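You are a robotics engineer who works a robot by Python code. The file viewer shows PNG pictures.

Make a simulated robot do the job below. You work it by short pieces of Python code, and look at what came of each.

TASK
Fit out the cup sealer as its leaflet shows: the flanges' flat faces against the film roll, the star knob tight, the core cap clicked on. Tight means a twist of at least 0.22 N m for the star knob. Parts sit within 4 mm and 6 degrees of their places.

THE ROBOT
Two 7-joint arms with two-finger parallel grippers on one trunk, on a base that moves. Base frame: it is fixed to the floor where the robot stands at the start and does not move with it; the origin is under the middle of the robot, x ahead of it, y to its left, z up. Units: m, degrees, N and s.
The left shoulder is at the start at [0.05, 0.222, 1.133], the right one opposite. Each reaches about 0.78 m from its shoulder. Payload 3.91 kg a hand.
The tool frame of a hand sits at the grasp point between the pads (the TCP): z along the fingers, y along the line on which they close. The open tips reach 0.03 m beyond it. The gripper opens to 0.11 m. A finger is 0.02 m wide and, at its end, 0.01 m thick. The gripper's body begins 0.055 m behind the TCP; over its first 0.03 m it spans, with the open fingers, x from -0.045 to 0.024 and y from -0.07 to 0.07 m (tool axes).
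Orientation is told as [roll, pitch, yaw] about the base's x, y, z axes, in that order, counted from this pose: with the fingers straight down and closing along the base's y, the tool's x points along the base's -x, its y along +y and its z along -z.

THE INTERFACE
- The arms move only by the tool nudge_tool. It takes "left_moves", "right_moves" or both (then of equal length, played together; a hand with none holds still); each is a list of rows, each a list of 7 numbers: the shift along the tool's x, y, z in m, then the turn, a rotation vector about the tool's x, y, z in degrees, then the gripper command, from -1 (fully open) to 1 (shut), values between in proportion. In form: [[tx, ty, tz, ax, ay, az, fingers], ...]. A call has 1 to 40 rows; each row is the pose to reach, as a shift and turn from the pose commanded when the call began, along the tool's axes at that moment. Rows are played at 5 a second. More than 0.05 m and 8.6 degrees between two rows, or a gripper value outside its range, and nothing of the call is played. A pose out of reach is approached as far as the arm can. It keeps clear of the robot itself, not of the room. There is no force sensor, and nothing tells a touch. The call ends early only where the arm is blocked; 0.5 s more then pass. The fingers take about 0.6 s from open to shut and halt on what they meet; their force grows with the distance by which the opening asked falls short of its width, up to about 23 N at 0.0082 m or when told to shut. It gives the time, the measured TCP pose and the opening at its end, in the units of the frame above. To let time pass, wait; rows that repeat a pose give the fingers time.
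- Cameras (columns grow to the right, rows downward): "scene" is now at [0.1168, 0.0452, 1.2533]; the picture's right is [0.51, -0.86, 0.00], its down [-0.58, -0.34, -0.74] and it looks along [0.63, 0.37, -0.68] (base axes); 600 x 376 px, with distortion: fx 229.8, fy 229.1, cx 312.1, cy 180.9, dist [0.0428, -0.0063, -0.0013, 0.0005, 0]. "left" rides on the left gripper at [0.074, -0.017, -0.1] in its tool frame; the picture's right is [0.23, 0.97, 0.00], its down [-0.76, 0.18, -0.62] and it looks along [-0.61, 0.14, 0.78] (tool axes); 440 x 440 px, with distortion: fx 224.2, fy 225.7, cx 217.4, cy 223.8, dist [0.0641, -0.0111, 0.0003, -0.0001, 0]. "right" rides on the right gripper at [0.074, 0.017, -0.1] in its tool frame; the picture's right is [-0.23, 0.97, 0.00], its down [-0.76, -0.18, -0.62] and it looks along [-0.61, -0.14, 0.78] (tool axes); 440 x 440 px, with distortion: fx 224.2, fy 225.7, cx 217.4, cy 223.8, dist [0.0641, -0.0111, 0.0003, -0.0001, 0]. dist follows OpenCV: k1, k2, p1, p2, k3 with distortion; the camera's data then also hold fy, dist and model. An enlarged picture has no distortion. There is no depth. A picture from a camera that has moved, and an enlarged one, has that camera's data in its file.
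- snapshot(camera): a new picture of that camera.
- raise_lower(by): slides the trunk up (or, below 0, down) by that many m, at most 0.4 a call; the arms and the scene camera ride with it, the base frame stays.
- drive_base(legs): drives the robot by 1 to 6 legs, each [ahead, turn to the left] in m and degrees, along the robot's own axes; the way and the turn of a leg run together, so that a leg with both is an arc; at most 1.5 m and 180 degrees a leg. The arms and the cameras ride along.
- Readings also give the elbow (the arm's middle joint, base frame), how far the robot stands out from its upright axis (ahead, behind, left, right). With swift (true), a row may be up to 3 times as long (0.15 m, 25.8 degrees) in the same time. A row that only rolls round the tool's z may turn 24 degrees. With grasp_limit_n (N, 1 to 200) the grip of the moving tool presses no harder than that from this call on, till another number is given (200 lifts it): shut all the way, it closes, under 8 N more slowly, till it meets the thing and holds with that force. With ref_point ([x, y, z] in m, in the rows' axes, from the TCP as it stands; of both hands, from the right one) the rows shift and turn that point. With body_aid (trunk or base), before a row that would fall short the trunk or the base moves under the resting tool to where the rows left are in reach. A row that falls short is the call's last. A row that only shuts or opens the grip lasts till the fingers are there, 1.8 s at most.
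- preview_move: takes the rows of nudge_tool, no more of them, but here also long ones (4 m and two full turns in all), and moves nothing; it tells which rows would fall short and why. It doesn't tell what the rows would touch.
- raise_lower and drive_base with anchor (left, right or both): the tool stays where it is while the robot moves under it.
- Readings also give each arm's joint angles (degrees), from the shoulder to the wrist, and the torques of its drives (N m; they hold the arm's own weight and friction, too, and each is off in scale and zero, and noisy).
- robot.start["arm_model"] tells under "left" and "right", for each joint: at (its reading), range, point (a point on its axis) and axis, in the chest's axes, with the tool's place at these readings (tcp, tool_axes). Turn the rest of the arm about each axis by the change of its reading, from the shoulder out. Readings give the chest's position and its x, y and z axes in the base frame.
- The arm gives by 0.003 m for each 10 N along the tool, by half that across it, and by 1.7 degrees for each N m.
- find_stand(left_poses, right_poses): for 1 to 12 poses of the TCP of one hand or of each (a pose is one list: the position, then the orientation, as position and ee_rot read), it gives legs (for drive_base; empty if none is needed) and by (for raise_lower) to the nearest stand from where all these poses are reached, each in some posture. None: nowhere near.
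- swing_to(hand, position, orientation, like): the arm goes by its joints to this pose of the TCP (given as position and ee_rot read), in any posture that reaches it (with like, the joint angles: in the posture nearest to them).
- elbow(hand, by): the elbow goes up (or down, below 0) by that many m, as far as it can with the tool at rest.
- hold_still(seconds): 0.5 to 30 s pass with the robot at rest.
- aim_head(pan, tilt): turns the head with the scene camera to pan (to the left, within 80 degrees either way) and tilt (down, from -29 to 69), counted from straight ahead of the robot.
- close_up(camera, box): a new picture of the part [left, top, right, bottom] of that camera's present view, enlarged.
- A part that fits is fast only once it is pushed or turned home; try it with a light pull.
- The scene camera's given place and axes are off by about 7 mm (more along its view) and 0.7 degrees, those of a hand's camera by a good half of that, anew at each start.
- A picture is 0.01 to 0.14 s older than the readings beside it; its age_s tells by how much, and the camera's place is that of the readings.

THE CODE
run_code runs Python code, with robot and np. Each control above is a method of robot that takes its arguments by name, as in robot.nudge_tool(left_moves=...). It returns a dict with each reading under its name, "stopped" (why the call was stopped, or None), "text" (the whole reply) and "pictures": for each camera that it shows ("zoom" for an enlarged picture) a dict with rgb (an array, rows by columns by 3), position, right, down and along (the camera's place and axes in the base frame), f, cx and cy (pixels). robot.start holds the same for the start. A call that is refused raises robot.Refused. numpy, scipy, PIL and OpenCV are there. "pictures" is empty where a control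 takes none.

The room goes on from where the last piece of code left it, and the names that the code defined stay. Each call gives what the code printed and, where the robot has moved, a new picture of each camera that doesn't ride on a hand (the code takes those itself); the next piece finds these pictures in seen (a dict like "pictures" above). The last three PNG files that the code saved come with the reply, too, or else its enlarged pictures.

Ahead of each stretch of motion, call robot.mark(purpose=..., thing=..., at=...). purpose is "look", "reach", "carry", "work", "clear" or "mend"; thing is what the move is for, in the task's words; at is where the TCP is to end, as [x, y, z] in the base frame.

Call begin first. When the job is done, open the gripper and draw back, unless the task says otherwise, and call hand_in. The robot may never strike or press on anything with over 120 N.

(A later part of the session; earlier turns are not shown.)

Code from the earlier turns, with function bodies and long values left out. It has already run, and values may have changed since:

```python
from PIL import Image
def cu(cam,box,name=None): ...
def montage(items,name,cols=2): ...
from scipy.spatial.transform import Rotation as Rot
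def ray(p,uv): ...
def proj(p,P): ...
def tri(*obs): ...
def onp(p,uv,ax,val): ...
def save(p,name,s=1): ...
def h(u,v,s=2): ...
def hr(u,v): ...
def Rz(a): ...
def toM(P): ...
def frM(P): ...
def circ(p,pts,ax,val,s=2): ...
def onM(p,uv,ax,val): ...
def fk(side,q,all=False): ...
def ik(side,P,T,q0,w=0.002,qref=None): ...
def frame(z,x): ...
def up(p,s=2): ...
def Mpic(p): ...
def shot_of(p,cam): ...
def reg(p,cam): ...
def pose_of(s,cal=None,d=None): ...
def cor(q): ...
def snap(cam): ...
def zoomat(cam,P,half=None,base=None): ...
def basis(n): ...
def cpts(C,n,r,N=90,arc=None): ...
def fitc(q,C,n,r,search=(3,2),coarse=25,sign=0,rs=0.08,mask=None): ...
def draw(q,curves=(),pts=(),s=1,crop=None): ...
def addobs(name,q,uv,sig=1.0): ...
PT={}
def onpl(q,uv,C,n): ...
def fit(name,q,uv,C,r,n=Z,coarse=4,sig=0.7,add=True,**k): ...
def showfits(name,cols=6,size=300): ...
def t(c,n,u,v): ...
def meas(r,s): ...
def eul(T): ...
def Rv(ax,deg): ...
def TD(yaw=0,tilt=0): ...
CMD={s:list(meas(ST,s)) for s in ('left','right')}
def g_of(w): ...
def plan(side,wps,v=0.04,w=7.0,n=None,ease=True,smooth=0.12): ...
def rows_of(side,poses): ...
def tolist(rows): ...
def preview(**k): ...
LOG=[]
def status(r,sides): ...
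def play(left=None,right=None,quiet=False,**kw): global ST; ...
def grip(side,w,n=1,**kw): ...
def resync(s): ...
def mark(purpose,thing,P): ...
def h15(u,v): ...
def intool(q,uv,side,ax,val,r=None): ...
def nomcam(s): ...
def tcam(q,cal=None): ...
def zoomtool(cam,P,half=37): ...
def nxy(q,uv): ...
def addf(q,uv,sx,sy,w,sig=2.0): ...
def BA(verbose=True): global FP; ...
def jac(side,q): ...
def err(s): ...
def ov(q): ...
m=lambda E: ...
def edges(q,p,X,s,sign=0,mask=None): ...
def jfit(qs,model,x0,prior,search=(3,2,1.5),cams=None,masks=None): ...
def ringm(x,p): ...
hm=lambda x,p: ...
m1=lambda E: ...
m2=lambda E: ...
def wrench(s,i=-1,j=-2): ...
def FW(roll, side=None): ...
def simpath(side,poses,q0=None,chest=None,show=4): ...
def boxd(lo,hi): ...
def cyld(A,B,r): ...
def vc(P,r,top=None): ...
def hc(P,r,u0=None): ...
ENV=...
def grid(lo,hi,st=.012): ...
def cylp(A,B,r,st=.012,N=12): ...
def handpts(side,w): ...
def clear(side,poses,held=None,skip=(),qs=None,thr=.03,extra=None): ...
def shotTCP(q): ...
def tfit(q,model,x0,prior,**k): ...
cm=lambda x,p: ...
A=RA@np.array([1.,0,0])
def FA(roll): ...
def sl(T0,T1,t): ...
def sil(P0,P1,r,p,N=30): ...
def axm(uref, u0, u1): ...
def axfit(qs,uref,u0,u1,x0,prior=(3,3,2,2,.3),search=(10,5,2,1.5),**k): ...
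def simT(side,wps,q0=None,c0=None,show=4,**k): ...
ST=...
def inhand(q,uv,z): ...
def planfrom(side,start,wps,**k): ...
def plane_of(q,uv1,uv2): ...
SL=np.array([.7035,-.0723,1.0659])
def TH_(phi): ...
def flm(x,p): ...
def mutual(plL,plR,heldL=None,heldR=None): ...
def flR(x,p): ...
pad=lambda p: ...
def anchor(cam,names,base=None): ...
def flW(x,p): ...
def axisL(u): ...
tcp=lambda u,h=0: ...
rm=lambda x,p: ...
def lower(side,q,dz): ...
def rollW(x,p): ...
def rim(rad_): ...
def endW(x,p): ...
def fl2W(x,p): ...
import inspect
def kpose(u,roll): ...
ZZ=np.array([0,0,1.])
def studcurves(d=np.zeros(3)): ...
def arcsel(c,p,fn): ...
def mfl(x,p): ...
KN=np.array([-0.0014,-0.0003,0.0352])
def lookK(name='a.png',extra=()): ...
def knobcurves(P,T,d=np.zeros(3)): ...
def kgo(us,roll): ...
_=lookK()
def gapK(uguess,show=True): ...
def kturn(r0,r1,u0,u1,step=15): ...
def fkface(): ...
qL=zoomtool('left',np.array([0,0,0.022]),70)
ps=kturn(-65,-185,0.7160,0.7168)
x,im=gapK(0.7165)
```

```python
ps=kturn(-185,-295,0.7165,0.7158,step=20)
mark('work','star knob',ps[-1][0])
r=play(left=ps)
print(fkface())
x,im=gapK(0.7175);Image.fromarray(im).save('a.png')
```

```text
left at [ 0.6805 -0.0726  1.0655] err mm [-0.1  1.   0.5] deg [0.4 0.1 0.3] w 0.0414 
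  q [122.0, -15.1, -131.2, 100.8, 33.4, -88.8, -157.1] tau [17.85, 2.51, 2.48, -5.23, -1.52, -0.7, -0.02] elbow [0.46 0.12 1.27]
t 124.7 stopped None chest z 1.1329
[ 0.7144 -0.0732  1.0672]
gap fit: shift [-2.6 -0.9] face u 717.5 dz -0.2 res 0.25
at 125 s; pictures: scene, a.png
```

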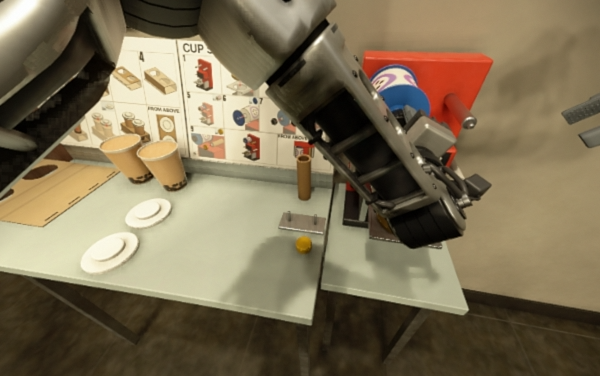

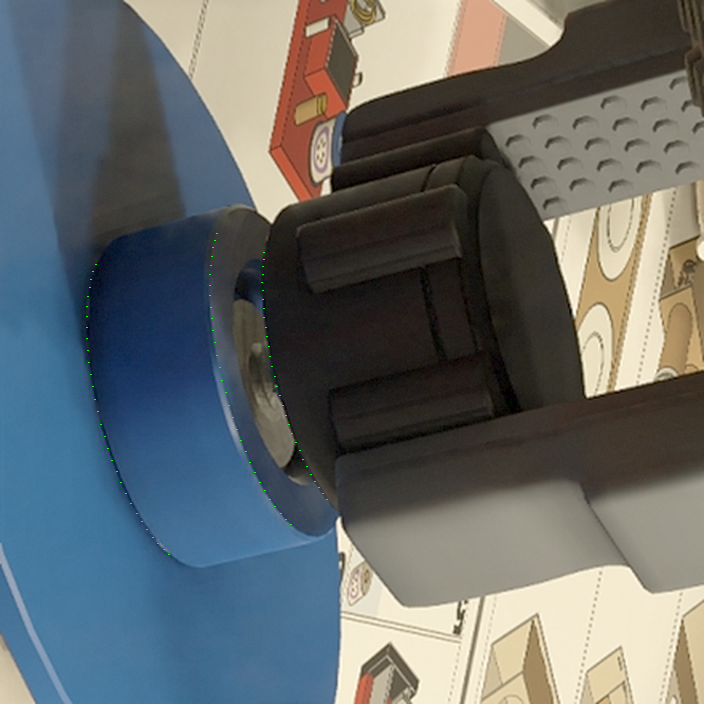

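```python
def reroll(r0,r1,u0,u1,KN1):
    global KN
    KN0=KN.copy();n=int(np.ceil(abs(r1-r0)/23))+1
    sp=np.ones(n);sp[0]=.6;sp[-1]=.45;ts=np.cumsum(sp)/sp.sum()
    out=[(CMD['left'][0],CMD['left'][1],0.066)]
    for t in ts:
        T=FA(r0+(r1-r0)*t);out.append((axisL(u0+(u1-u0)*t)-T@(KN0+(KN1-KN0)*t),T,0.066))
    return out
KN1=np.array([-0.0007,-0.0001,0.0352])
ps=reroll(-295,65,0.7158,0.7160,KN1)
r=robot.preview_move(left_moves=tolist(rows_of('left',ps)));print(r['text'][:400])
print(np.round(np.array(tolist(rows_of('left',ps))),4))
```

```text
left hand would fall short: row 10, 11, 12, 13, 14, 15, 16 (row 10: the arm would meet the robot's body; short by 0.0 m and 145.0 degrees; another posture of the arm reaches the last pose; with body_aid the robot looks for a place from which the rows are in reach)
[[   0.        0.        0.        0.        0.        0.       -0.2   ]
 [   0.       -0.0003    0.       -0.        0.      -13.4579   -0.2   ]
 [  -0.0002   -0.0009    0.        0.       -0.      -35.8879   -0.2   ]
 [  -0.0005   -0.0013    0.       -0.       -0.      -58.3178   -0.2   ]
 [  -0.0009   -0.0015    0.        0.       -0.      -80.7477   -0.2   ]
 [  -0.0014   -0.0015    0.0001    0.       -0.     -103.1776   -0.2   ]
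 [  -0.0019   -0.0014    0.0001   -0.        0.     -125.6075   -0.2   ]
 [  -0.0022   -0.0011    0.0001    0.       -0.     -148.0374   -0.2   ]
 [  -0.0024   -0.0007    0.0001    0.       -0.     -170.4673   -0.2   ]
 [  -0.0024   -0.0003    0.0001    0.        0.      167.1028   -0.2   ]
 [  -0.0023    0.0001    0.0001   -0.        0.      144.6729   -0.2   ]
 [  -0.002     0.0004    0.0001   -0.        0.      122.243    -0.2   ]
 [  -0.0017    0.0006    0.0001   -0.        0.       99.8131   -0.2   ]
 [  -0.0014    0.0006    0.0002    0.       -0.       77.3832   -0.2   ]
 [  -0.001     0.0004    0.0002    0.       -0.       54.9533   -0.2   ]
 [  -0.0008    0.0002    0.0002   -0.       -0.       32.5234   -0.2   ]
 [  -0.0007   -0.0001    0.0002    0.       -0.       10.0935   -0.2   ]
 [  -0.0007   -0.0002    0.0002   -0.        0.       -0.       -0.2   ]]
at 125 s; pictures: scene
```

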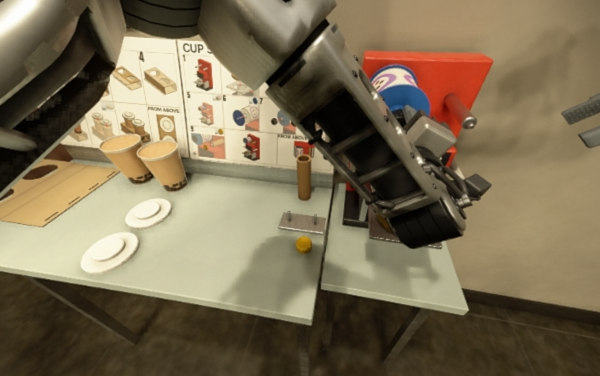

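```python
_rows0=rows_of
def rows_of(side,poses):
    R_=np.array(_rows0(side,poses),float);prev=np.zeros(3)
    for row in R_:
        v=row[3:6];a=np.linalg.norm(v)
        c=[v.copy()]
        if a>1e-6: c+=[v/a*(a-360),v/a*(a+360)]
        if a<20 and np.linalg.norm(prev)>180:
            n=prev/np.linalg.norm(prev);c=[n*(360+v@n)]
        v=min(c,key=lambda x:np.linalg.norm(x-prev));row[3:6]=v;prev=v
    return R_
print(np.round(rows_of('left',ps),3)[:,3:6])
r=robot.preview_move(left_moves=tolist(rows_of('left',ps)));print(r['text'][:400])
```

```text
[[   0.       0.       0.   ]
 [  -0.       0.     -13.458]
 [   0.      -0.     -35.888]
 [  -0.      -0.     -58.318]
 [   0.      -0.     -80.748]
 [   0.      -0.    -103.178]
 [  -0.       0.    -125.607]
 [   0.      -0.    -148.037]
 [   0.      -0.    -170.467]
 [  -0.      -0.    -192.897]
 [   0.      -0.    -215.327]
 [   0.      -0.    -237.757]
 [   0.      -0.    -260.187]
 [  -0.       0.    -282.617]
 [  -0.       0.    -305.047]
 [   0.       0.    -327.477]
 [   0.       0.    -349.907]
 [   0.       0.    -360.   ]]
every row is in reach
at 125 s; pictures: scene
```

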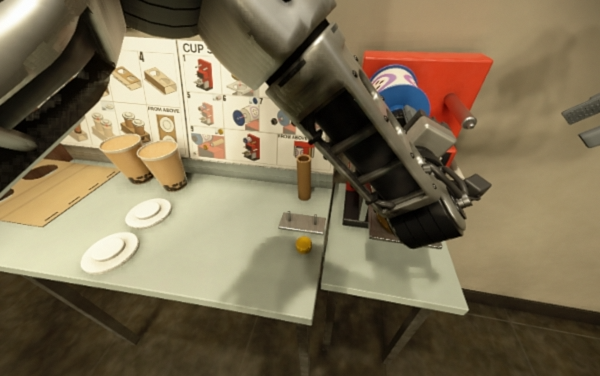

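```python
mark('reach','star knob',ps[-1][0])
r=play(left=ps);KN=KN1.copy()
print(fkface())
x,im=gapK(0.7175)
qL=zoomtool('left',np.array([0,0,0.012]),66)
qLg=dict(qL);qLg['rgb']=(255*(qL['rgb']/255.)**0.6).astype(np.uint8)
x5,res=tfit(qLg,cm,[-0.7,0.0,10,18.0],[3,3,0.05,3],search=(6,3,1.5,1.2));print('in hand',x5,res)
montage([im,draw(qLg,[proj(tcam(qL),c) for c in cm(x5,None)],s=1.6)],'a.png')
```

```text
left at [ 0.6814 -0.0728  1.0641] err mm [ 0.6  0.2 -1.4] deg [-0.1 -0.2  0.2] w 0.0659 
  q [34.6, -11.0, -52.9, 100.8, -49.6, -72.9, 115.5] tau [13.14, -6.89, 1.23, 6.6, -1.0, 0.71, 0.1] elbow [0.39 0.14 0.91]
t 128.9 stopped None chest z 1.1344
[ 0.7153 -0.0727  1.0668]
gap fit: shift [-2.5 -0.8] face u 717.5 dz -0.2 res 0.24
in hand [-1.5831  0.9545  9.9998 18.3715] 0.31319896410736636
at 129 s; pictures: scene, a.png
```

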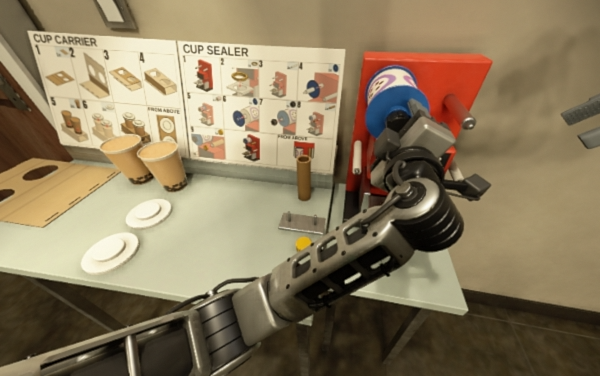

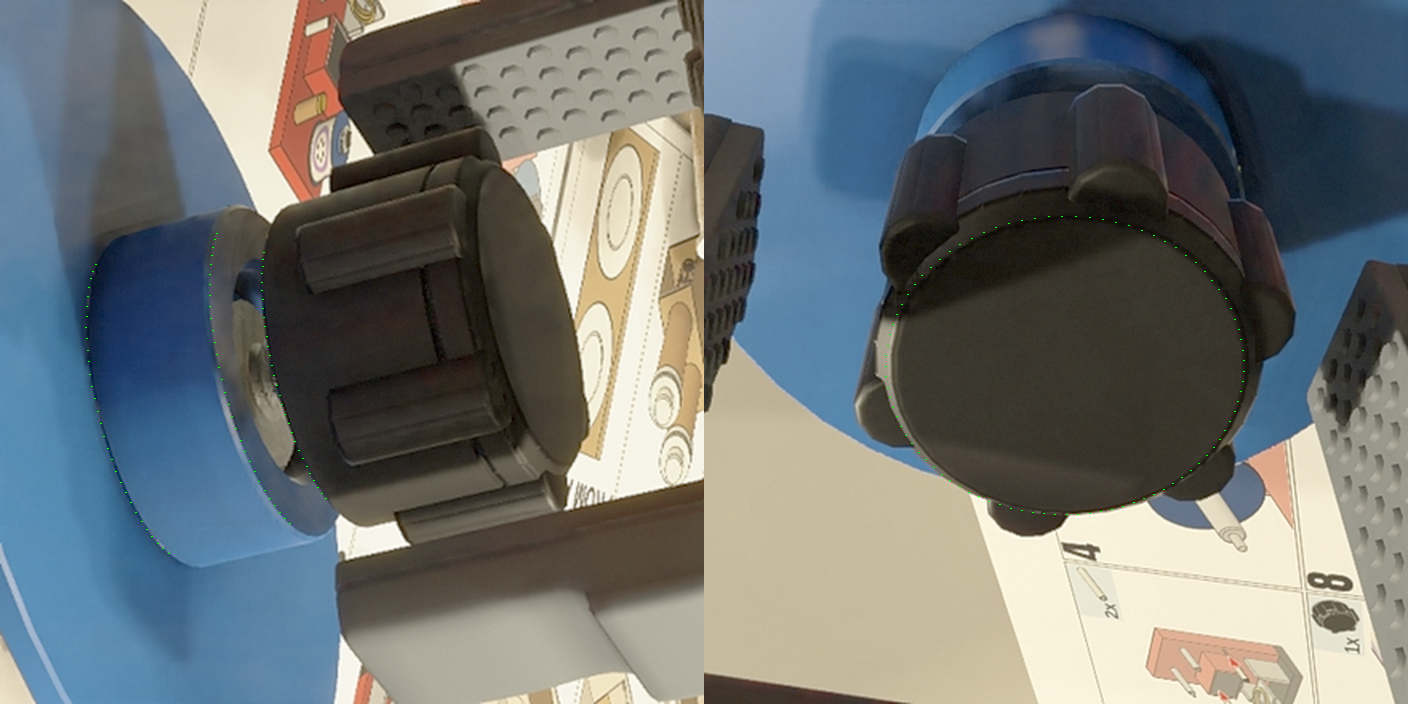

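```python
def kstroke(r0,r1,u0,step=20,shut=True):
    n=int(np.ceil(abs(r1-r0)/step))+1
    sp=np.ones(n);sp[0]=.6;sp[-1]=.45;ts=np.cumsum(sp)/sp.sum()
    return ([(CMD['left'][0],CMD['left'][1],0.0)] if shut else [])+[kpose(u0+0.003*abs(r1-r0)/360*t,r0+(r1-r0)*t)+(0.0,) for t in ts]
for e in (-275,-295,-315,-335,-355):
    r=robot.preview_move(left_moves=tolist(rows_of('left',kstroke(65,e,0.7162))));print(e,r['text'][:300])
print(robot.start['arm_model']['left'][-1] if isinstance(robot.start['arm_model']['left'],list) else robot.start['arm_model']['left'])
X=np.array([[u,0.14,0.79] for u in np.arange(0.35,0.55,0.02)]);print(np.c_[X[:,0],ENV['table'](X),ENV['small'](X*[1,-0.5,1])].round(3))
```

```text
-275 every row is in reach
-295 every row is in reach
-315 every row is in reach
-335 left hand would fall short: row 21, 22 (row 21: the arm would meet the robot's body; short by 0.0 m and 9.0 degrees; another posture of the arm reaches the last pose; with body_aid the robot looks for a place from which the rows are in reach)
Traceback (most recent call last):
  File "code108", line 6, in <module>
    r=robot.preview_move(left_moves=tolist(rows_of('left',kstroke(65,e,0.7162))));print(e,r['text'][:300])
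Refused: 411.02137767220904 is not a number from -400 to 400
at 129 s; pictures: scene
```

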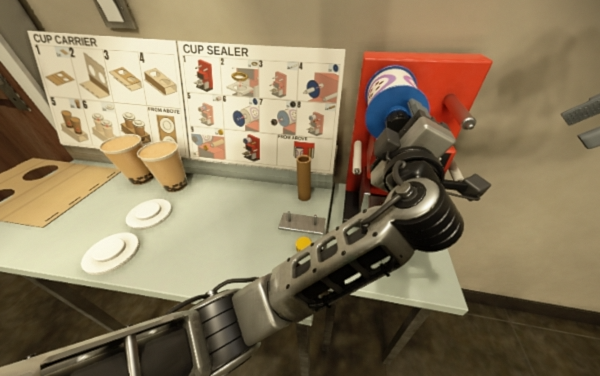

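```python
ps=kstroke(65,-305,0.7162,step=21)
mark('work','star knob',ps[-1][0])
r=play(left=ps)
print(fkface())
x,im=gapK(0.7205)
qL=zoomtool('left',np.array([0,0,0.012]),66)
qLg=dict(qL);qLg['rgb']=(255*(qL['rgb']/255.)**0.6).astype(np.uint8)
x5,res=tfit(qLg,cm,[-0.7,0.0,10,18.0],[3,3,0.05,3],search=(6,3,1.5,1.2));print('in hand',x5,res)
montage([im,draw(qLg,[proj(tcam(qL),c) for c in cm(x5,None)],s=1.6)],'a.png')
X=np.array([[u,0.14,0.79] for u in np.arange(0.35,0.55,0.02)]);print(np.c_[X[:,0],ENV['table'](X),ENV['small'](X*[1,-0.5,1])].round(3))
```

```text
left at [ 0.6833 -0.0728  1.0638] err mm [-0.8  0.2 -1.6] deg [0.1 0.  0. ] w 0.041 
  q [120.8, -14.5, -131.2, 100.2, 32.1, -88.9, -167.4] tau [21.22, 4.61, 2.58, -6.0, -1.85, -1.83, 0.12] elbow [0.47 0.13 1.27]
t 134.1 stopped None chest z 1.1352
[ 0.7181 -0.0729  1.0645]
gap fit: shift [-2.5 -0.8] face u 720.6 dz -0.3 res 0.28
in hand [-1.953  -0.0173  9.9998 18.1043] 0.3469992120740591
[[ 0.35   0.105  0.238]
 [ 0.37   0.085  0.219]
 [ 0.39   0.065  0.201]
 [ 0.41   0.045  0.184]
 [ 0.43   0.025  0.166]
 [ 0.45   0.005  0.15 ]
 [ 0.47  -0.012  0.135]
 [ 0.49  -0.012  0.12 ]
 [ 0.51  -0.012  0.108]
 [ 0.53  -0.012  0.098]
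 [ 0.55  -0.012  0.092]]
at 134 s; pictures: scene, a.png
```

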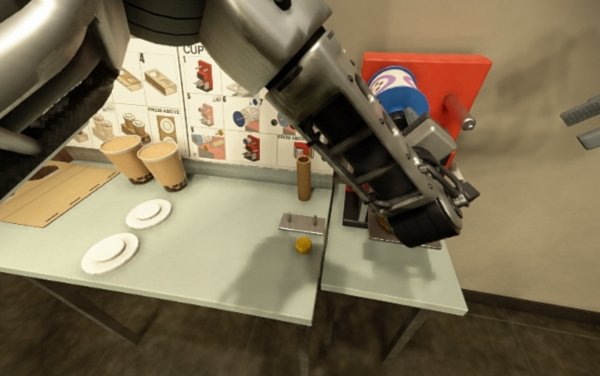

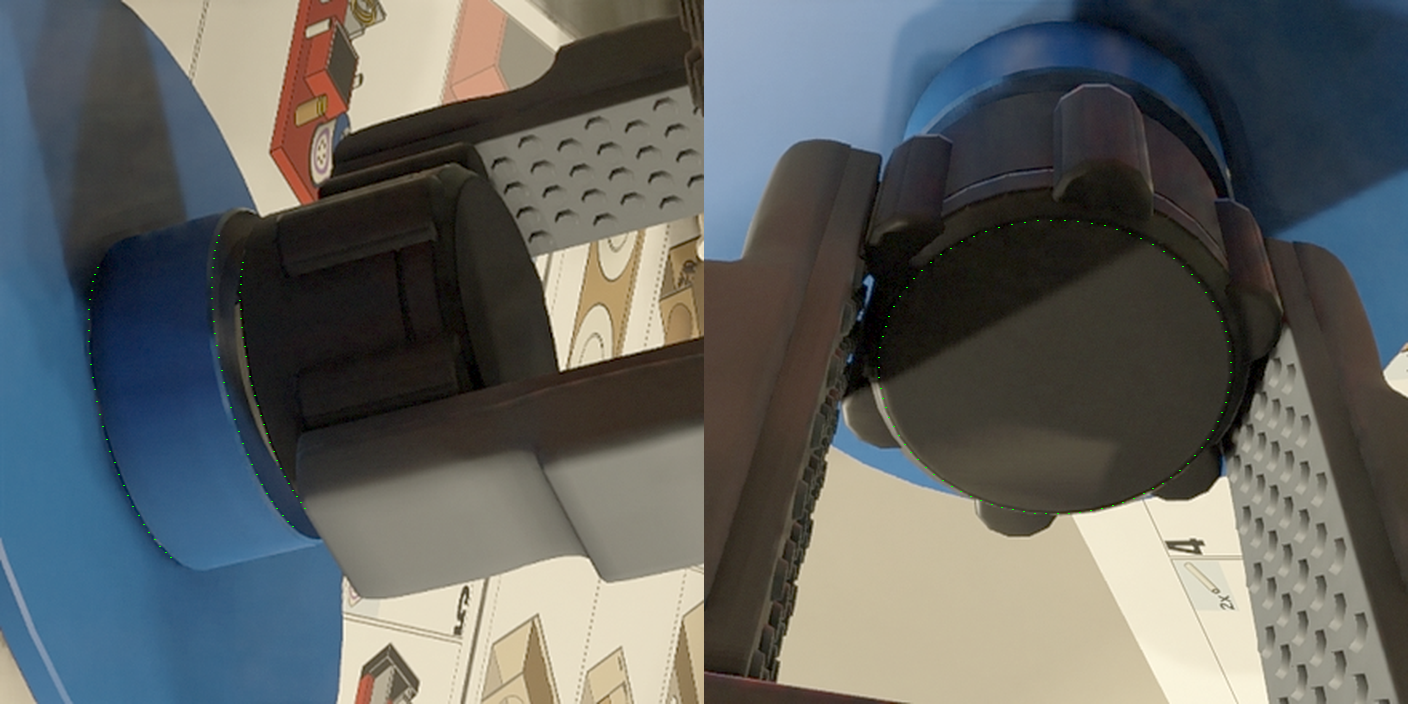

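```python
full=reroll(-305,115,0.7193,0.7193,np.array([-0.0009,0.0,0.0352]))
RR=np.array(_rows0('left',full));print(len(full))
psA=full[:-2];print(rows_of('left',psA)[-1].round(3))
r=robot.preview_move(left_moves=tolist(rows_of('left',psA)));print(r['text'][:300])
```

```text
21
[   0.      -0.001    0.      -0.      -0.    -388.031   -0.2  ]
every row is in reach
at 134 s; pictures: scene
```

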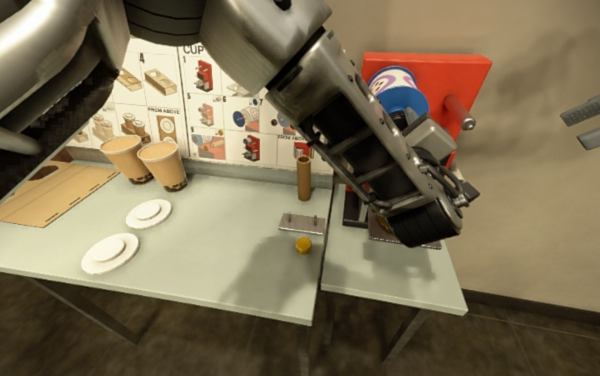

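```python
mark('reach','star knob',full[-1][0])
r=play(left=psA);KN=np.array([-0.0009,0.0,0.0352])
r=robot.preview_move(left_moves=tolist(rows_of('left',full[-2:])));print(r['text'][:300])
if 'every row' in r['text'] and ST['left_elbow'][2]>0.87:
    r=play(left=full[-2:])
x,im=gapK(0.7205)
qL=zoomtool('left',np.array([0,0,0.012]),66)
qLg=dict(qL);qLg['rgb']=(255*(qL['rgb']/255.)**0.6).astype(np.uint8)
x5,res=tfit(qLg,cm,[-0.7,0.0,10,18.0],[3,3,0.05,3],search=(6,3,1.5,1.2));print('in hand',x5,res)
montage([im,draw(qLg,[proj(tcam(qL),c) for c in cm(x5,None)],s=1.6)],'a.png')
```

```text
left at [ 0.6839 -0.073   1.0671] err mm [-0.2  0.4  1.3] deg [-0.1  0.1 -0. ] w 0.0661 
  q [31.6, -13.9, -49.7, 100.3, -51.9, -69.4, 130.4] tau [14.08, -6.62, 0.81, 6.72, -0.76, 0.6, 0.03] elbow [0.38 0.13 0.9 ]
t 139.0 stopped None chest z 1.1359
every row is in reach
left at [ 0.6841 -0.0736  1.0672] err mm [-0.  -0.3  0.9] deg [-0.3 -0.2  0. ] w 0.0661 
  q [28.6, -16.4, -47.2, 100.1, -54.2, -66.1, 160.3] tau [12.66, -7.7, 0.29, 6.65, -0.88, 0.7, 0.06] elbow [0.37 0.12 0.89]
t 139.8 stopped None chest z 1.136
gap fit: shift [-2.5 -0.7] face u 720.6 dz 0.1 res 0.28
in hand [-0.9605  0.4144  9.9999 18.7621] 0.5392564790525043
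at 140 s; pictures: scene, a.png
```

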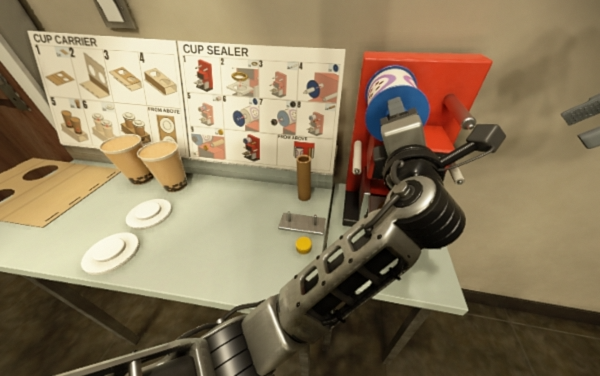

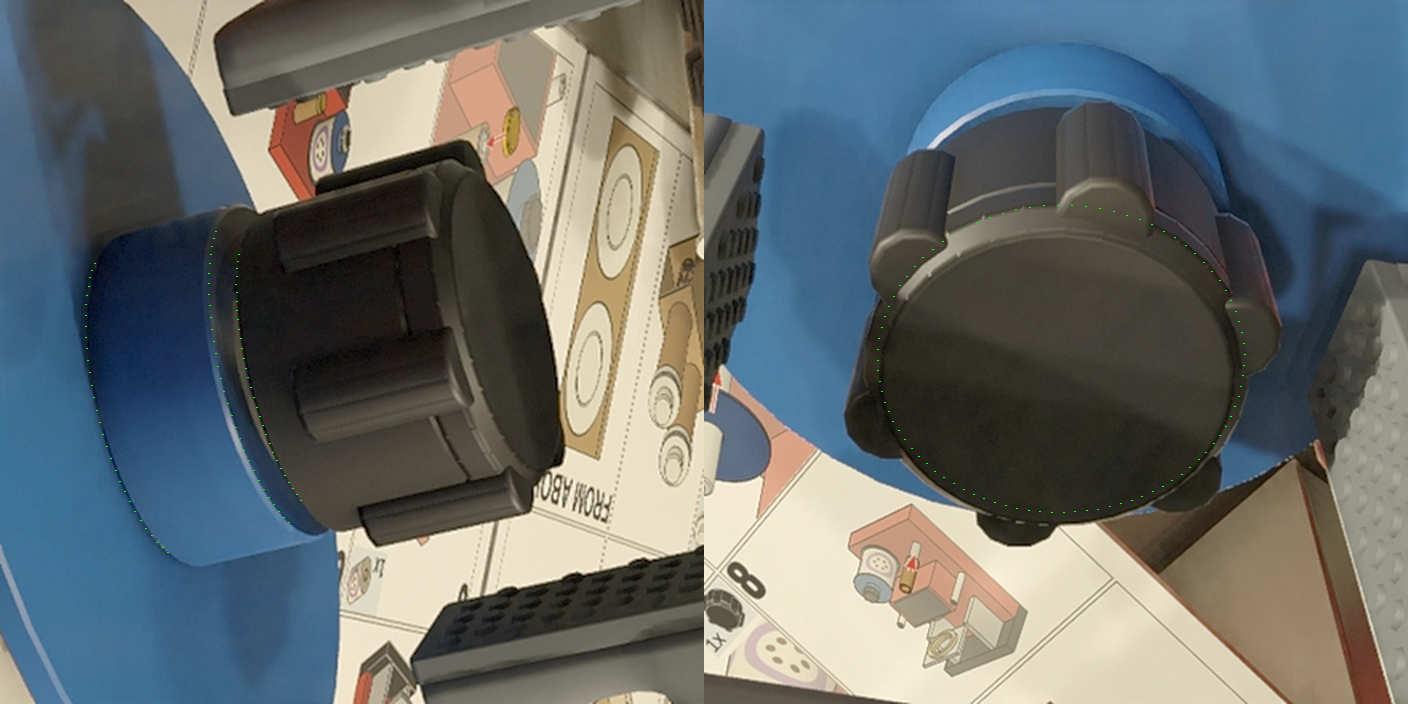

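```python
KN=np.array([0.0002,0.0,0.0352])
P,T=kpose(0.7193,115)
st=kstroke(115,-205,0.7193,step=21,shut=False)
ps=[(P,T,0.054),(P,T,0.0)]+st
r=robot.preview_move(left_moves=tolist(rows_of('left',ps)));print(r['text'][:300])
mark('work','star knob',ps[-1][0])
r=play(left=ps)
print(fkface())
def chkK(u):
    x,im=gapK(u)
    qL=zoomtool('left',np.array([0,0,0.012]),66)
    qLg=dict(qL);qLg['rgb']=(255*(qL['rgb']/255.)**0.6).astype(np.uint8)
    montage([im,draw(qLg,[],s=1.6)],'a.png');return qLg
k1=chkK(0.7232)
```

```text
every row is in reach
left at [ 0.6856 -0.0747  1.0663] err mm [-1.2 -2.4  0.6] deg [ 0.1 -0.2 -0.1] w 0.0411 
  q [103.8, -2.9, -115.8, 99.8, 13.8, -96.6, -87.0] tau [16.51, 1.08, 2.6, -2.43, -0.18, -0.18, -0.03] elbow [0.51 0.18 1.2 ]
t 144.2 stopped None chest z 1.1361
[ 0.7213 -0.073   1.0667]
gap fit: shift [-2.6 -0.9] face u 723.9 dz 0.2 res 0.26
at 144 s; pictures: scene, a.png
```

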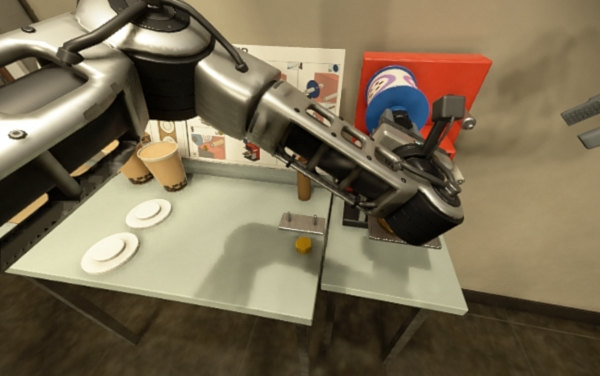

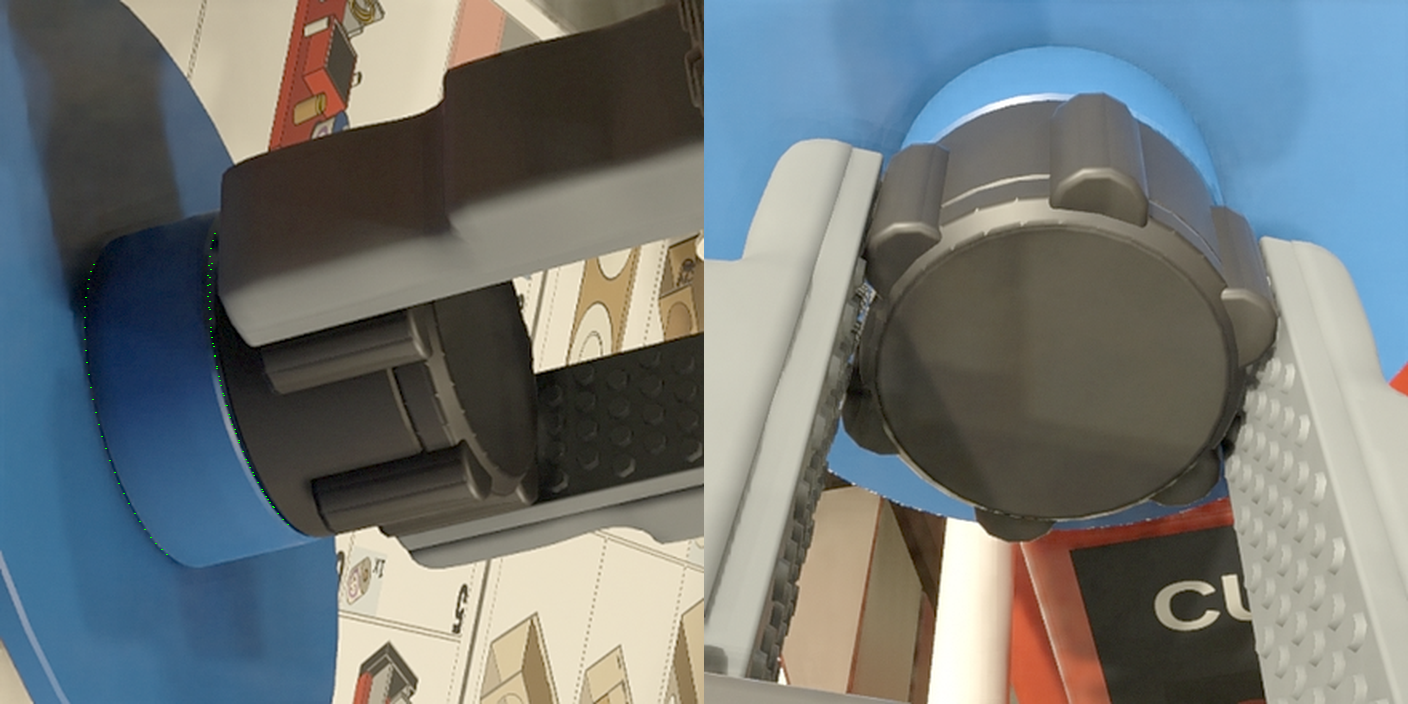

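```python
roll=-205;uK=0.7220
def tstep(d):
    global roll,uK
    roll-=d;uK+=0.003*d/360
    P,T=kpose(uK,roll);r=play(left=[(P,T,0.0)],quiet=True)
    Pm,Tm=meas(r,'left');e=np.degrees(Rot.from_matrix(T.T@Tm).as_rotvec())
    tau=r['left_joint torques'][6]
    print(roll,'tau7',tau,'err',e.round(2),'w',r['left_opening'] if 'left_opening' in r else [ (k,r[k]) for k in r if 'left' in k and ('open' in k or 'grip' in k)],'j7',r['left_joint angles'][6],r['stopped'])
    return tau,e[2]
mark('work','star knob',kpose(0.7223,-245)[0])
for i in range(5):
    tau,e=tstep(20 if i==0 else 12)
    if abs(tau-0.03)>0.17 or abs(e)>0.7 or ST['stopped']: break
k2=chkK(0.7235)
```

```text
-225 tau7 -0.02 err [-0.05  0.25  0.3 ] w [('left_gripper_width', 0.0411)] j7 -101.1 None
-237 tau7 0.01 err [0.02 0.13 0.1 ] w [('left_gripper_width', 0.0411)] j7 -109.8 None
-249 tau7 -0.08 err [-0.05  0.14 -0.1 ] w [('left_gripper_width', 0.0411)] j7 -118.7 None
-261 tau7 -0.47 err [-0.04  0.25 -0.8 ] w [('left_gripper_width', 0.0411)] j7 -129.6 None
gap fit: shift [-2.5 -0.4] face u 723.9 dz 0.8 res 0.31
at 147 s; pictures: scene, a.png
```

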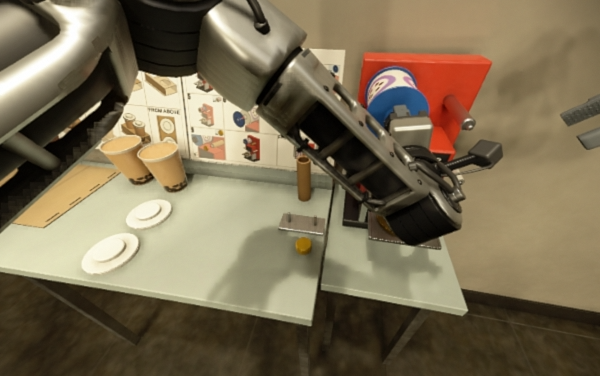

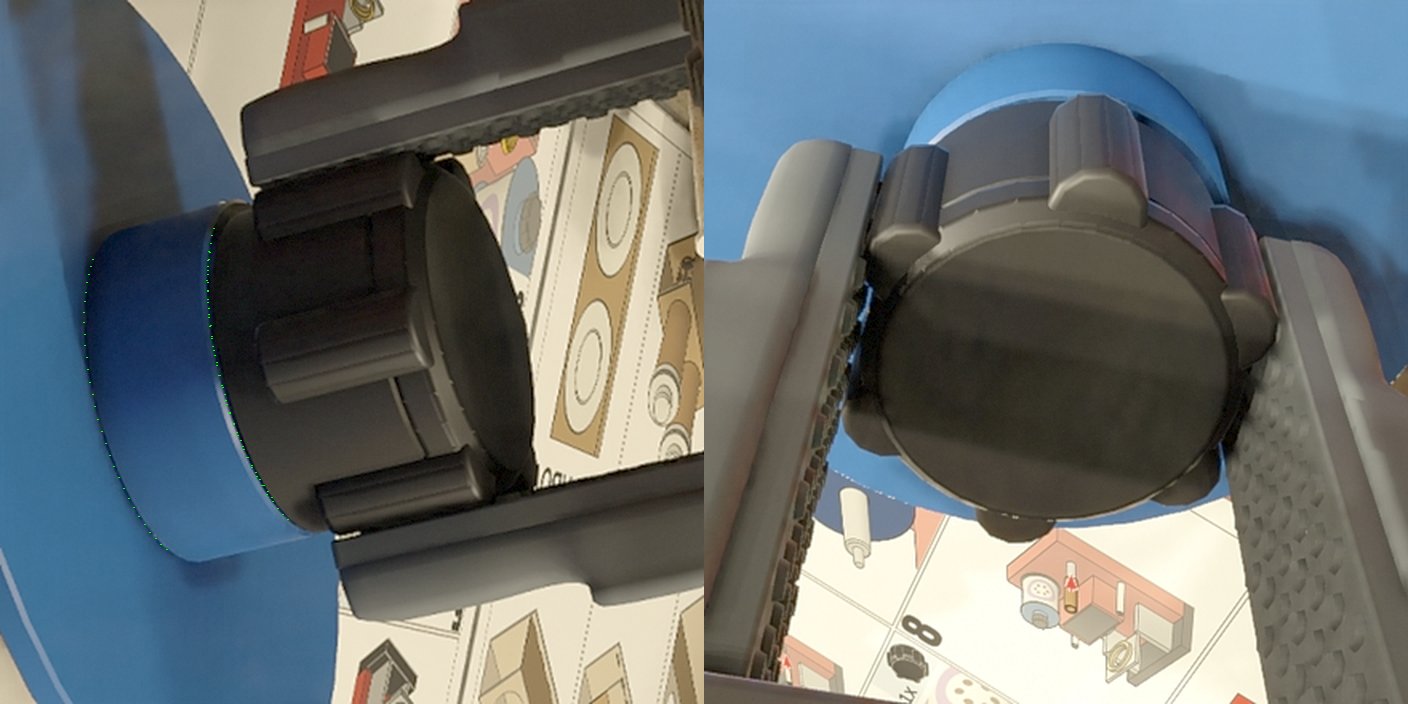

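```python
ENV['knobOn']=hc(axisL(0.698),0.026,0.025) if False else None
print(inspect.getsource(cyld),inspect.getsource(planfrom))
ENV['knobOn']=cyld(axisL(0.698),axisL(0.7235),0.025)
print(ENV['knobOn'](np.array([axisL(0.69)])))
SR=PT['studR'].copy();CT=PT['core'].copy();print(SR,CT)
def axisR(u): return SR+A*(u-SR[0])/A[0]
def Tins(tilt): return Rv([0,0,1],tilt)@FA(90)
for yaw in (0,20,40):
  for tilt in (30,):
    Tg=TD(yaw,tilt);Pg=CT-[0,0,0.016]
    Ti=Tins(tilt)
    pre=Pg-Tg[:,2]*0.06
    w1=[((0.63,-0.12,1.09),sl(CMD['right'][1],Tg,0.45),0.062),((0.68,0.08,1.03),Tg,0.066),(pre,Tg,0.066),(Pg,Tg,0.066)]
    p1=plan('right',w1)
    print('yaw',yaw,len(p1));q1=simpath('right',p1,show=6);clear('right',p1,qs=q1,skip=(('fing','core'),))
    w2=[(Pg+[-0.02,0,0.07],Tg,0.0),((0.66,0.06,1.06),sl(Tg,Ti,0.2),0.0),((0.59,-0.10,1.07),sl(Tg,Ti,0.65),0.0),(axisR(0.605),Ti,0.0),(axisR(0.62),Ti,0.0),(axisR(0.775),Ti,0.0)]
    p2=planfrom('right',p1[-1],w2);q2=simpath('right',p2,q0=q1[-1],show=5)
```

```text
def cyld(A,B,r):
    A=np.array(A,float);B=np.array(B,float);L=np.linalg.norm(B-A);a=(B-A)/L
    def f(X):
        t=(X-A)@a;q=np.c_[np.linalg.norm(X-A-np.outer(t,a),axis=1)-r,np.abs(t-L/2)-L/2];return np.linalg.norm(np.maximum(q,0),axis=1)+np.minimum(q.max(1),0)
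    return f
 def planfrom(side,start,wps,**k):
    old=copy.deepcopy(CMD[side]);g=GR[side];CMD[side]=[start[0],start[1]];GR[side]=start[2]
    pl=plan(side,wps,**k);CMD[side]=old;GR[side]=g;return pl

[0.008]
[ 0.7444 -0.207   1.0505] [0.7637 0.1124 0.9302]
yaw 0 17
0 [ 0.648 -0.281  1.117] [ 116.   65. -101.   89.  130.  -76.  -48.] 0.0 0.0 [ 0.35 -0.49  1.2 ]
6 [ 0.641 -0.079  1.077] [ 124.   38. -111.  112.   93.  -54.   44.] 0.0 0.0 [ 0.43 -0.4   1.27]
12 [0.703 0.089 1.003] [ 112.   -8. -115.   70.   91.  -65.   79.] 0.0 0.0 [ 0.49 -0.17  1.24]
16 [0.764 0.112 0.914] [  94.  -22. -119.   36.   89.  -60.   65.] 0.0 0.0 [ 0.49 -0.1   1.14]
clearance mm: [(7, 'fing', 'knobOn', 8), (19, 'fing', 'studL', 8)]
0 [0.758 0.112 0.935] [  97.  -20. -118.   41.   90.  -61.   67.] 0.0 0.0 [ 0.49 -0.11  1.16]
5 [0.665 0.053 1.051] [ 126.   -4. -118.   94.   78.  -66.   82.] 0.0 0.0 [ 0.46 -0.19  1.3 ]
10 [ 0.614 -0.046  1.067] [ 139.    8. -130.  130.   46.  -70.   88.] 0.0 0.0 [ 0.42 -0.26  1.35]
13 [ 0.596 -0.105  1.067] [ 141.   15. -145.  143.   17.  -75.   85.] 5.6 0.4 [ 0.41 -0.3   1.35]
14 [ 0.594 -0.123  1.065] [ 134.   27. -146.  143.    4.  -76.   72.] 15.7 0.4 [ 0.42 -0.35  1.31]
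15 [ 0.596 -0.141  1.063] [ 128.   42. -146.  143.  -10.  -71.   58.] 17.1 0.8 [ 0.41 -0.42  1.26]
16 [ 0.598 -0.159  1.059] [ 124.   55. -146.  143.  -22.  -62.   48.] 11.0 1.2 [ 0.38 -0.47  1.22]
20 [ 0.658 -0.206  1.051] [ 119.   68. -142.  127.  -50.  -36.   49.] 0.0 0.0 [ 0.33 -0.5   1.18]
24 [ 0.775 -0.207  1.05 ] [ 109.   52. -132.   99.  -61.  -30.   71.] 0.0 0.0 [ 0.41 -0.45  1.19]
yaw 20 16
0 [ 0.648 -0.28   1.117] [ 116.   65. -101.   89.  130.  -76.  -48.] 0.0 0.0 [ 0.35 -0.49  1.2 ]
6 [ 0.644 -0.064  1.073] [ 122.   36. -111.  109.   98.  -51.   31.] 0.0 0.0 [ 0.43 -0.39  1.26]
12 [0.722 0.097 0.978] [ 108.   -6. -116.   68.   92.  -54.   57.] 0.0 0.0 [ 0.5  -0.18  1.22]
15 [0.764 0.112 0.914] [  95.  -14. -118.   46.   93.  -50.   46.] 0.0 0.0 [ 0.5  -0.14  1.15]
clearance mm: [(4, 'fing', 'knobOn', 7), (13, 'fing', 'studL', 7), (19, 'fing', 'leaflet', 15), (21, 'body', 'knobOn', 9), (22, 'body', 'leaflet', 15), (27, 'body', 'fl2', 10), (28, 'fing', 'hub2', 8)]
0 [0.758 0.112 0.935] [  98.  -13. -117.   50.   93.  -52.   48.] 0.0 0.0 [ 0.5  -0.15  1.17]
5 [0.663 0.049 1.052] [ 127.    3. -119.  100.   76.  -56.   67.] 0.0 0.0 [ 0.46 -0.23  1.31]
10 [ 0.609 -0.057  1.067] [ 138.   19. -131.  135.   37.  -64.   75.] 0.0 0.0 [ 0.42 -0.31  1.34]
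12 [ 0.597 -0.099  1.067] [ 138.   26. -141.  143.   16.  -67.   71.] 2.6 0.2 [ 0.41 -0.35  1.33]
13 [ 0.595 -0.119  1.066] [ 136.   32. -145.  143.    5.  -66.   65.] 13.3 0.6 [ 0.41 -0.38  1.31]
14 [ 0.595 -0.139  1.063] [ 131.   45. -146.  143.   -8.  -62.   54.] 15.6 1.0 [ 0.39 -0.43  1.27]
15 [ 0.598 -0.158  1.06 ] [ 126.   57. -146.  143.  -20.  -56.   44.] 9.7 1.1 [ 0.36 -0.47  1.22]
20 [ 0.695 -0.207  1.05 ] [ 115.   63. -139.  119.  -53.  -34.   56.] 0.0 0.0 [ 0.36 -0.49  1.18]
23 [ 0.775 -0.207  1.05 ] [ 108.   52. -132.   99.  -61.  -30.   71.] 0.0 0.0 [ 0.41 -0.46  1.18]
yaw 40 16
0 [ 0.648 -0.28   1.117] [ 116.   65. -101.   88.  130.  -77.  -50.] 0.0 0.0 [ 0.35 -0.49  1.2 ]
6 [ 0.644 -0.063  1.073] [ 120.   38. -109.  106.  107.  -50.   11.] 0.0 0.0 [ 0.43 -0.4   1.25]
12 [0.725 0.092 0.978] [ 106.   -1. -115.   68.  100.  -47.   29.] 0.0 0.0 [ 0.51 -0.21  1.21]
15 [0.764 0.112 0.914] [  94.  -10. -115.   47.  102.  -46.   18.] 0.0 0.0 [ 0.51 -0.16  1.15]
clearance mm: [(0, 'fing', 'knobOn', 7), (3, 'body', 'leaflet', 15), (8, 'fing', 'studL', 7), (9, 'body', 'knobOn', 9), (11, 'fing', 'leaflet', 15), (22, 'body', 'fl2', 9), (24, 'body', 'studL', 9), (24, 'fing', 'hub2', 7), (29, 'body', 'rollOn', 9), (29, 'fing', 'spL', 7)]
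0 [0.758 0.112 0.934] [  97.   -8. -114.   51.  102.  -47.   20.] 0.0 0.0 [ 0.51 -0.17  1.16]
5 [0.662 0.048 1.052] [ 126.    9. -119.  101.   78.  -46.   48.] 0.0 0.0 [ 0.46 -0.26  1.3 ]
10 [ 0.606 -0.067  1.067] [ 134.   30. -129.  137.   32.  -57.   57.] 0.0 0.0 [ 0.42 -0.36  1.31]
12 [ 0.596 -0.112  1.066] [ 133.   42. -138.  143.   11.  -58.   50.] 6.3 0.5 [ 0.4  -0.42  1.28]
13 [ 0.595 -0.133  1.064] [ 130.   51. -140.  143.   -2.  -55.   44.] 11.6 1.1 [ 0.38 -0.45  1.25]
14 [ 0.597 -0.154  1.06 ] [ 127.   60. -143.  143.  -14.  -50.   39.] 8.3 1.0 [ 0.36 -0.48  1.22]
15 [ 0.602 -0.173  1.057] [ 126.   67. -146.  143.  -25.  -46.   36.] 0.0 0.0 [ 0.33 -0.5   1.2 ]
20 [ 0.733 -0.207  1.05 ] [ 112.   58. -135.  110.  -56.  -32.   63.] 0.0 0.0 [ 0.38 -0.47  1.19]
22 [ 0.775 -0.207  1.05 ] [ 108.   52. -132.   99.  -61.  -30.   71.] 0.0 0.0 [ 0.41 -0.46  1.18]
at 147 s; pictures: none, as the robot has not moved
```

```python
Tg=TD(8,30);Pg=CT-[0,0,0.016];Ti=Tins(30)
pre=Pg-Tg[:,2]*0.065
T0=CMD['right'][1]
w1=[((0.605,-0.14,1.10),sl(T0,Tg,0.45),0.062),((0.625,0.05,1.06),sl(T0,Tg,0.92),0.066),(pre+[-0.03,0,0.03],Tg,0.068),(pre,Tg,0.068)]
p1=plan('right',w1)
print(len(p1));q1=simpath('right',p1,show=4);clear('right',p1,qs=q1,thr=0.05)
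PL,TL=CMD['left']
for rl in (-261,-200,-150):
    TLe=Rv([0,0,1],-15)@Rv([0,1,0],20)@FA(rl)
    wl=[(PL-A*0.04,TL,0.066),((0.632,0.06,1.08),sl(TL,TLe,0.25),0.066),((0.60,0.46,1.09),TLe,0.066)]
    pl_=[(PL,TL,0.066)]+planfrom('left',(PL,TL,0.066),wl,v=0.045,w=8)
    print(rl,len(pl_));ql=simpath('left',pl_,show=4);clear('left',pl_,qs=ql,thr=0.05)
```

```text
15
0 [ 0.645 -0.281  1.118] [ 116.   66. -101.   90.  130.  -76.  -47.] 0.0 0.0 [ 0.34 -0.49  1.19]
4 [ 0.611 -0.138  1.098] [ 124.   54. -107.  117.  103.  -57.   18.] 0.0 0.0 [ 0.38 -0.46  1.24]
8 [0.623 0.009 1.067] [ 125.   17. -110.  106.   90.  -60.   71.] 0.0 0.0 [ 0.46 -0.3   1.29]
12 [0.702 0.102 0.998] [ 111.   -8. -114.   70.   90.  -62.   72.] 0.0 0.0 [ 0.49 -0.17  1.23]
14 [0.731 0.108 0.971] [ 105.  -12. -115.   59.   90.  -60.   67.] 0.0 0.0 [ 0.5  -0.15  1.2 ]
clearance mm: [(24, 'fing', 'core', 14), (40, 'fing', 'knobOn', 7), (47, 'fing', 'studL', 7)]
-261 16
0 [ 0.687 -0.072  1.066] [ 115.   -9. -126.  100.   26.  -92. -130.] 0.0 0.0 [0.49 0.15 1.25]
4 [0.635 0.036 1.077] [ 124.    9. -131.  129.   21.  -94. -125.] 0.0 0.0 [0.47 0.25 1.29]
8 [0.621 0.204 1.084] [ 136.   61. -146.  143.    1.  -62. -150.] 5.2 0.3 [0.34 0.47 1.24]
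10 [0.614 0.288 1.086] [ 139.   88. -146.  140.    3.  -45. -171.] 16.4 5.2 [0.25 0.51 1.14]
12 [0.607 0.372 1.088] [  39.  112.  -49.  129.   10.  -10. -170.] 0.0 0.0 [0.17 0.5  1.22]
15 [0.6  0.46 1.09] [  37.  118.  -52.  113.   10.   14. -169.] 0.0 0.0 [0.15 0.49 1.24]
clearance mm: [(8, 'fing', 'knobOn', 1), (14, 'fing', 'hub2', 0), (22, 'fing', 'fl2', 0), (22, 'fing', 'spL', 0), (26, 'fing', 'rollOn', 0), (28, 'fing', 'studL', 1)]
-200 16
0 [ 0.687 -0.072  1.066] [ 115.   -9. -126.  100.   26.  -92. -130.] 0.0 0.0 [0.49 0.15 1.25]
4 [0.635 0.036 1.077] [ 121.   12. -126.  128.   22.  -96. -118.] 0.0 0.0 [0.48 0.26 1.28]
8 [0.621 0.204 1.084] [ 138.   57. -146.  143.    7.  -65. -117.] 5.6 0.3 [0.34 0.46 1.25]
9 [0.617 0.246 1.085] [ 141.   76. -146.  143.   11.  -53. -131.] 2.1 0.2 [0.28 0.5  1.19]
12 [0.607 0.372 1.088] [  84.  105.  -82.  130.   55.  -23. -171.] 0.1 0.1 [0.16 0.51 1.15]
15 [0.6  0.46 1.09] [  19.  126.  -46.  113.   54.   21. -146.] 0.0 0.0 [0.18 0.46 1.29]
clearance mm: [(8, 'fing', 'knobOn', 1), (14, 'fing', 'hub2', 0), (22, 'fing', 'fl2', 0), (22, 'fing', 'spL', 0), (26, 'fing', 'rollOn', 0), (28, 'fing', 'studL', 1)]
-150 18
0 [ 0.687 -0.072  1.066] [ 115.   -9. -126.  100.   26.  -92. -130.] 0.0 0.0 [0.49 0.15 1.25]
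4 [0.637 0.021 1.075] [ 117.    9. -123.  125.   23.  -99. -114.] 0.0 0.0 [0.49 0.25 1.26]
8 [0.624 0.166 1.083] [ 122.   50. -127.  143.   13.  -81. -102.] 0.0 0.0 [0.4  0.43 1.23]
9 [0.621 0.202 1.084] [ 126.   61. -130.  143.   13.  -70. -101.] 4.7 0.3 [0.35 0.47 1.22]
10 [0.618 0.239 1.084] [ 130.   74. -133.  143.   16.  -60. -105.] 3.6 0.3 [0.3  0.5  1.19]
12 [0.612 0.311 1.086] [ 133.   97. -128.  139.   35.  -44. -123.] 0.0 0.0 [0.21 0.51 1.11]
16 [0.601 0.447 1.09 ] [ 135.  113. -118.  116.   93.  -40. -165.] 0.0 0.0 [0.15 0.5  1.06]
17 [0.6  0.46 1.09] [ 136.  113. -118.  113.   98.  -42. -167.] 0.0 0.0 [0.15 0.5  1.06]
clearance mm: [(8, 'fing', 'knobOn', 1), (14, 'fing', 'hub2', 0), (22, 'fing', 'fl2', 0), (22, 'fing', 'spL', 0), (26, 'fing', 'rollOn', 0), (28, 'fing', 'studL', 1)]
at 147 s; pictures: none, as the robot has not moved
```

```python
for yw,pt,rl in ((-35,15,-190),(-40,25,-175)):
    TLe=Rv([0,0,1],yw)@Rv([0,1,0],pt)@FA(rl)
    wl=[(PL-A*0.04,TL,0.066),((0.64,0.05,1.08),sl(TL,TLe,0.3),0.066),((0.64,0.24,1.09),sl(TL,TLe,0.75),0.066),((0.62,0.44,1.10),TLe,0.066)]
    pl_=[(PL,TL,0.066)]+planfrom('left',(PL,TL,0.066),wl,v=0.045,w=8)
    print(rl,len(pl_));ql=simpath('left',pl_,show=3);clear('left',pl_,qs=ql,thr=0.05)
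    r=robot.preview_move(left_moves=tolist(rows_of('left',pl_)));print(r['text'][:300])
```

```text
-190 15
0 [ 0.687 -0.072  1.066] [ 115.   -9. -126.  100.   26.  -92. -130.] 0.0 0.0 [0.49 0.15 1.25]
3 [ 0.643 -0.002  1.074] [ 119.    7. -124.  123.   22.  -93. -120.] 0.0 0.0 [0.48 0.23 1.27]
6 [0.64  0.128 1.084] [ 127.   47. -133.  138.    8.  -63. -115.] 0.0 0.0 [0.4  0.42 1.25]
9 [0.637 0.26  1.091] [ 143.   89. -142.  131.   46.  -23. -160.] 0.0 0.0 [0.24 0.51 1.14]
12 [0.625 0.392 1.098] [   6.  123.  -32.  109.   48.   33. -138.] 0.0 0.0 [0.22 0.47 1.29]
14 [0.62 0.44 1.1 ] [   2.  123.  -35.   98.   44.   47. -130.] 0.0 0.0 [0.23 0.47 1.29]
clearance mm: [(8, 'fing', 'knobOn', 1), (14, 'fing', 'hub2', 0), (22, 'fing', 'fl2', 0), (22, 'fing', 'spL', 0), (26, 'fing', 'rollOn', 0), (28, 'fing', 'studL', 1)]
every row is in reach
-175 17
0 [ 0.687 -0.072  1.066] [ 115.   -9. -126.  100.   26.  -92. -130.] 0.0 0.0 [0.49 0.15 1.25]
3 [ 0.645 -0.017  1.072] [ 118.    4. -122.  119.   26.  -94. -122.] 0.0 0.0 [0.49 0.22 1.27]
6 [0.64  0.088 1.082] [ 123.   35. -124.  135.   21.  -73. -117.] 0.0 0.0 [0.44 0.37 1.26]
9 [0.64  0.195 1.088] [ 133.   70. -131.  135.   35.  -39. -133.] 0.0 0.0 [0.31 0.49 1.21]
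11 [0.636 0.271 1.092] [ 152.   86. -146.  127.   73.  -30. -171.] 2.2 1.0 [0.25 0.51 1.16]
12 [0.633 0.312 1.094] [  -2.  131.  -17.  120.   56.   16. -134.] 0.1 0.0 [0.24 0.44 1.33]
15 [0.621 0.426 1.099] [  -8.  135.  -32.   97.   45.   52. -113.] 0.0 0.0 [0.26 0.43 1.33]
16 [0.62 0.44 1.1 ] [ -10.  134.  -33.   93.   44.   55. -111.] 0.0 0.0 [0.27 0.44 1.33]
clearance mm: [(8, 'fing', 'knobOn', 1), (14, 'fing', 'hub2', 0), (22, 'fing', 'fl2', 0), (22, 'fing', 'spL', 0), (26, 'fing', 'rollOn', 0), (28, 'fing', 'studL', 1)]
left hand would fall short: row 12, 13, 14, 15, 16, 17 (row 12: joint 7 at its end (1 is at the shoulder); short by 0.005 m and 1.0 degrees; another posture of the arm reaches the last pose; with body_aid the robot looks for a place from which the rows are in reach)
at 147 s; pictures: scene
```

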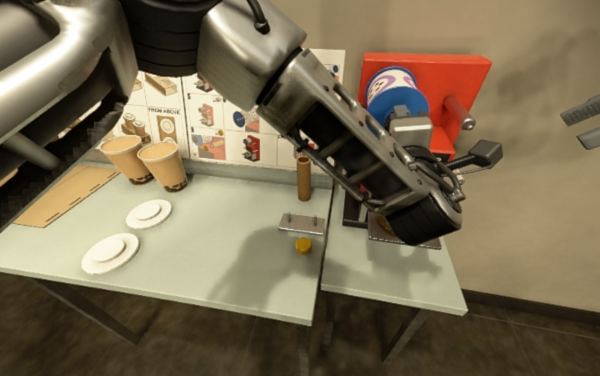

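```python
res_=[]
for yw in (0,15,30):
  for pt in (0,25,45):
    for rl in (-230,-200,-170):
        TLe=Rv([0,0,1],yw)@Rv([0,1,0],pt)@FA(rl)
        wl=[(PL-A*0.04,TL,0.066),((0.645,0.05,1.08),sl(TL,TLe,0.25),0.066),((0.66,0.23,1.08),sl(TL,TLe,0.65),0.066),((0.63,0.43,1.07),TLe,0.066)]
        pl_=[(PL,TL,0.066)]+planfrom('left',(PL,TL,0.066),wl,v=0.045,w=8)
        ql=np.array(simpath('left',pl_,show=0))
        res_.append((np.abs(np.diff(ql,axis=0)).sum().round(),yw,pt,rl,len(pl_),ql[:,5].max().round(),ql[:,6].min().round(),ql[:,3].max().round(),ql[:,2].min().round(),ql[:,5].min().round()))
for x in sorted(res_)[:14]: print([float(a) for a in x])
```

```text
[265.0, 30.0, 25.0, -200.0, 15.0, -73.0, -130.0, 133.0, -131.0, -105.0]
[265.0, 30.0, 45.0, -200.0, 16.0, -78.0, -133.0, 129.0, -126.0, -103.0]
[274.0, 30.0, 25.0, -170.0, 17.0, -73.0, -130.0, 133.0, -126.0, -109.0]
[280.0, 30.0, 45.0, -230.0, 15.0, -77.0, -163.0, 129.0, -128.0, -100.0]
[280.0, 30.0, 45.0, -170.0, 18.0, -80.0, -130.0, 128.0, -126.0, -108.0]
[282.0, 30.0, 25.0, -230.0, 15.0, -72.0, -149.0, 134.0, -143.0, -102.0]
[299.0, 15.0, 45.0, -170.0, 17.0, -69.0, -130.0, 130.0, -126.0, -103.0]
[300.0, 30.0, 0.0, -230.0, 15.0, -75.0, -130.0, 134.0, -146.0, -106.0]
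[302.0, 15.0, 45.0, -200.0, 15.0, -69.0, -153.0, 131.0, -126.0, -100.0]
[308.0, 30.0, 0.0, -200.0, 15.0, -75.0, -130.0, 134.0, -146.0, -108.0]
[314.0, 15.0, 25.0, -170.0, 16.0, -55.0, -130.0, 135.0, -126.0, -104.0]
[327.0, 30.0, 0.0, -170.0, 16.0, -74.0, -130.0, 133.0, -143.0, -111.0]
[328.0, 15.0, 25.0, -200.0, 15.0, -56.0, -141.0, 135.0, -135.0, -101.0]
[332.0, 0.0, 45.0, -170.0, 16.0, -62.0, -146.0, 132.0, -126.0, -100.0]
at 147 s; pictures: none, as the robot has not moved
```

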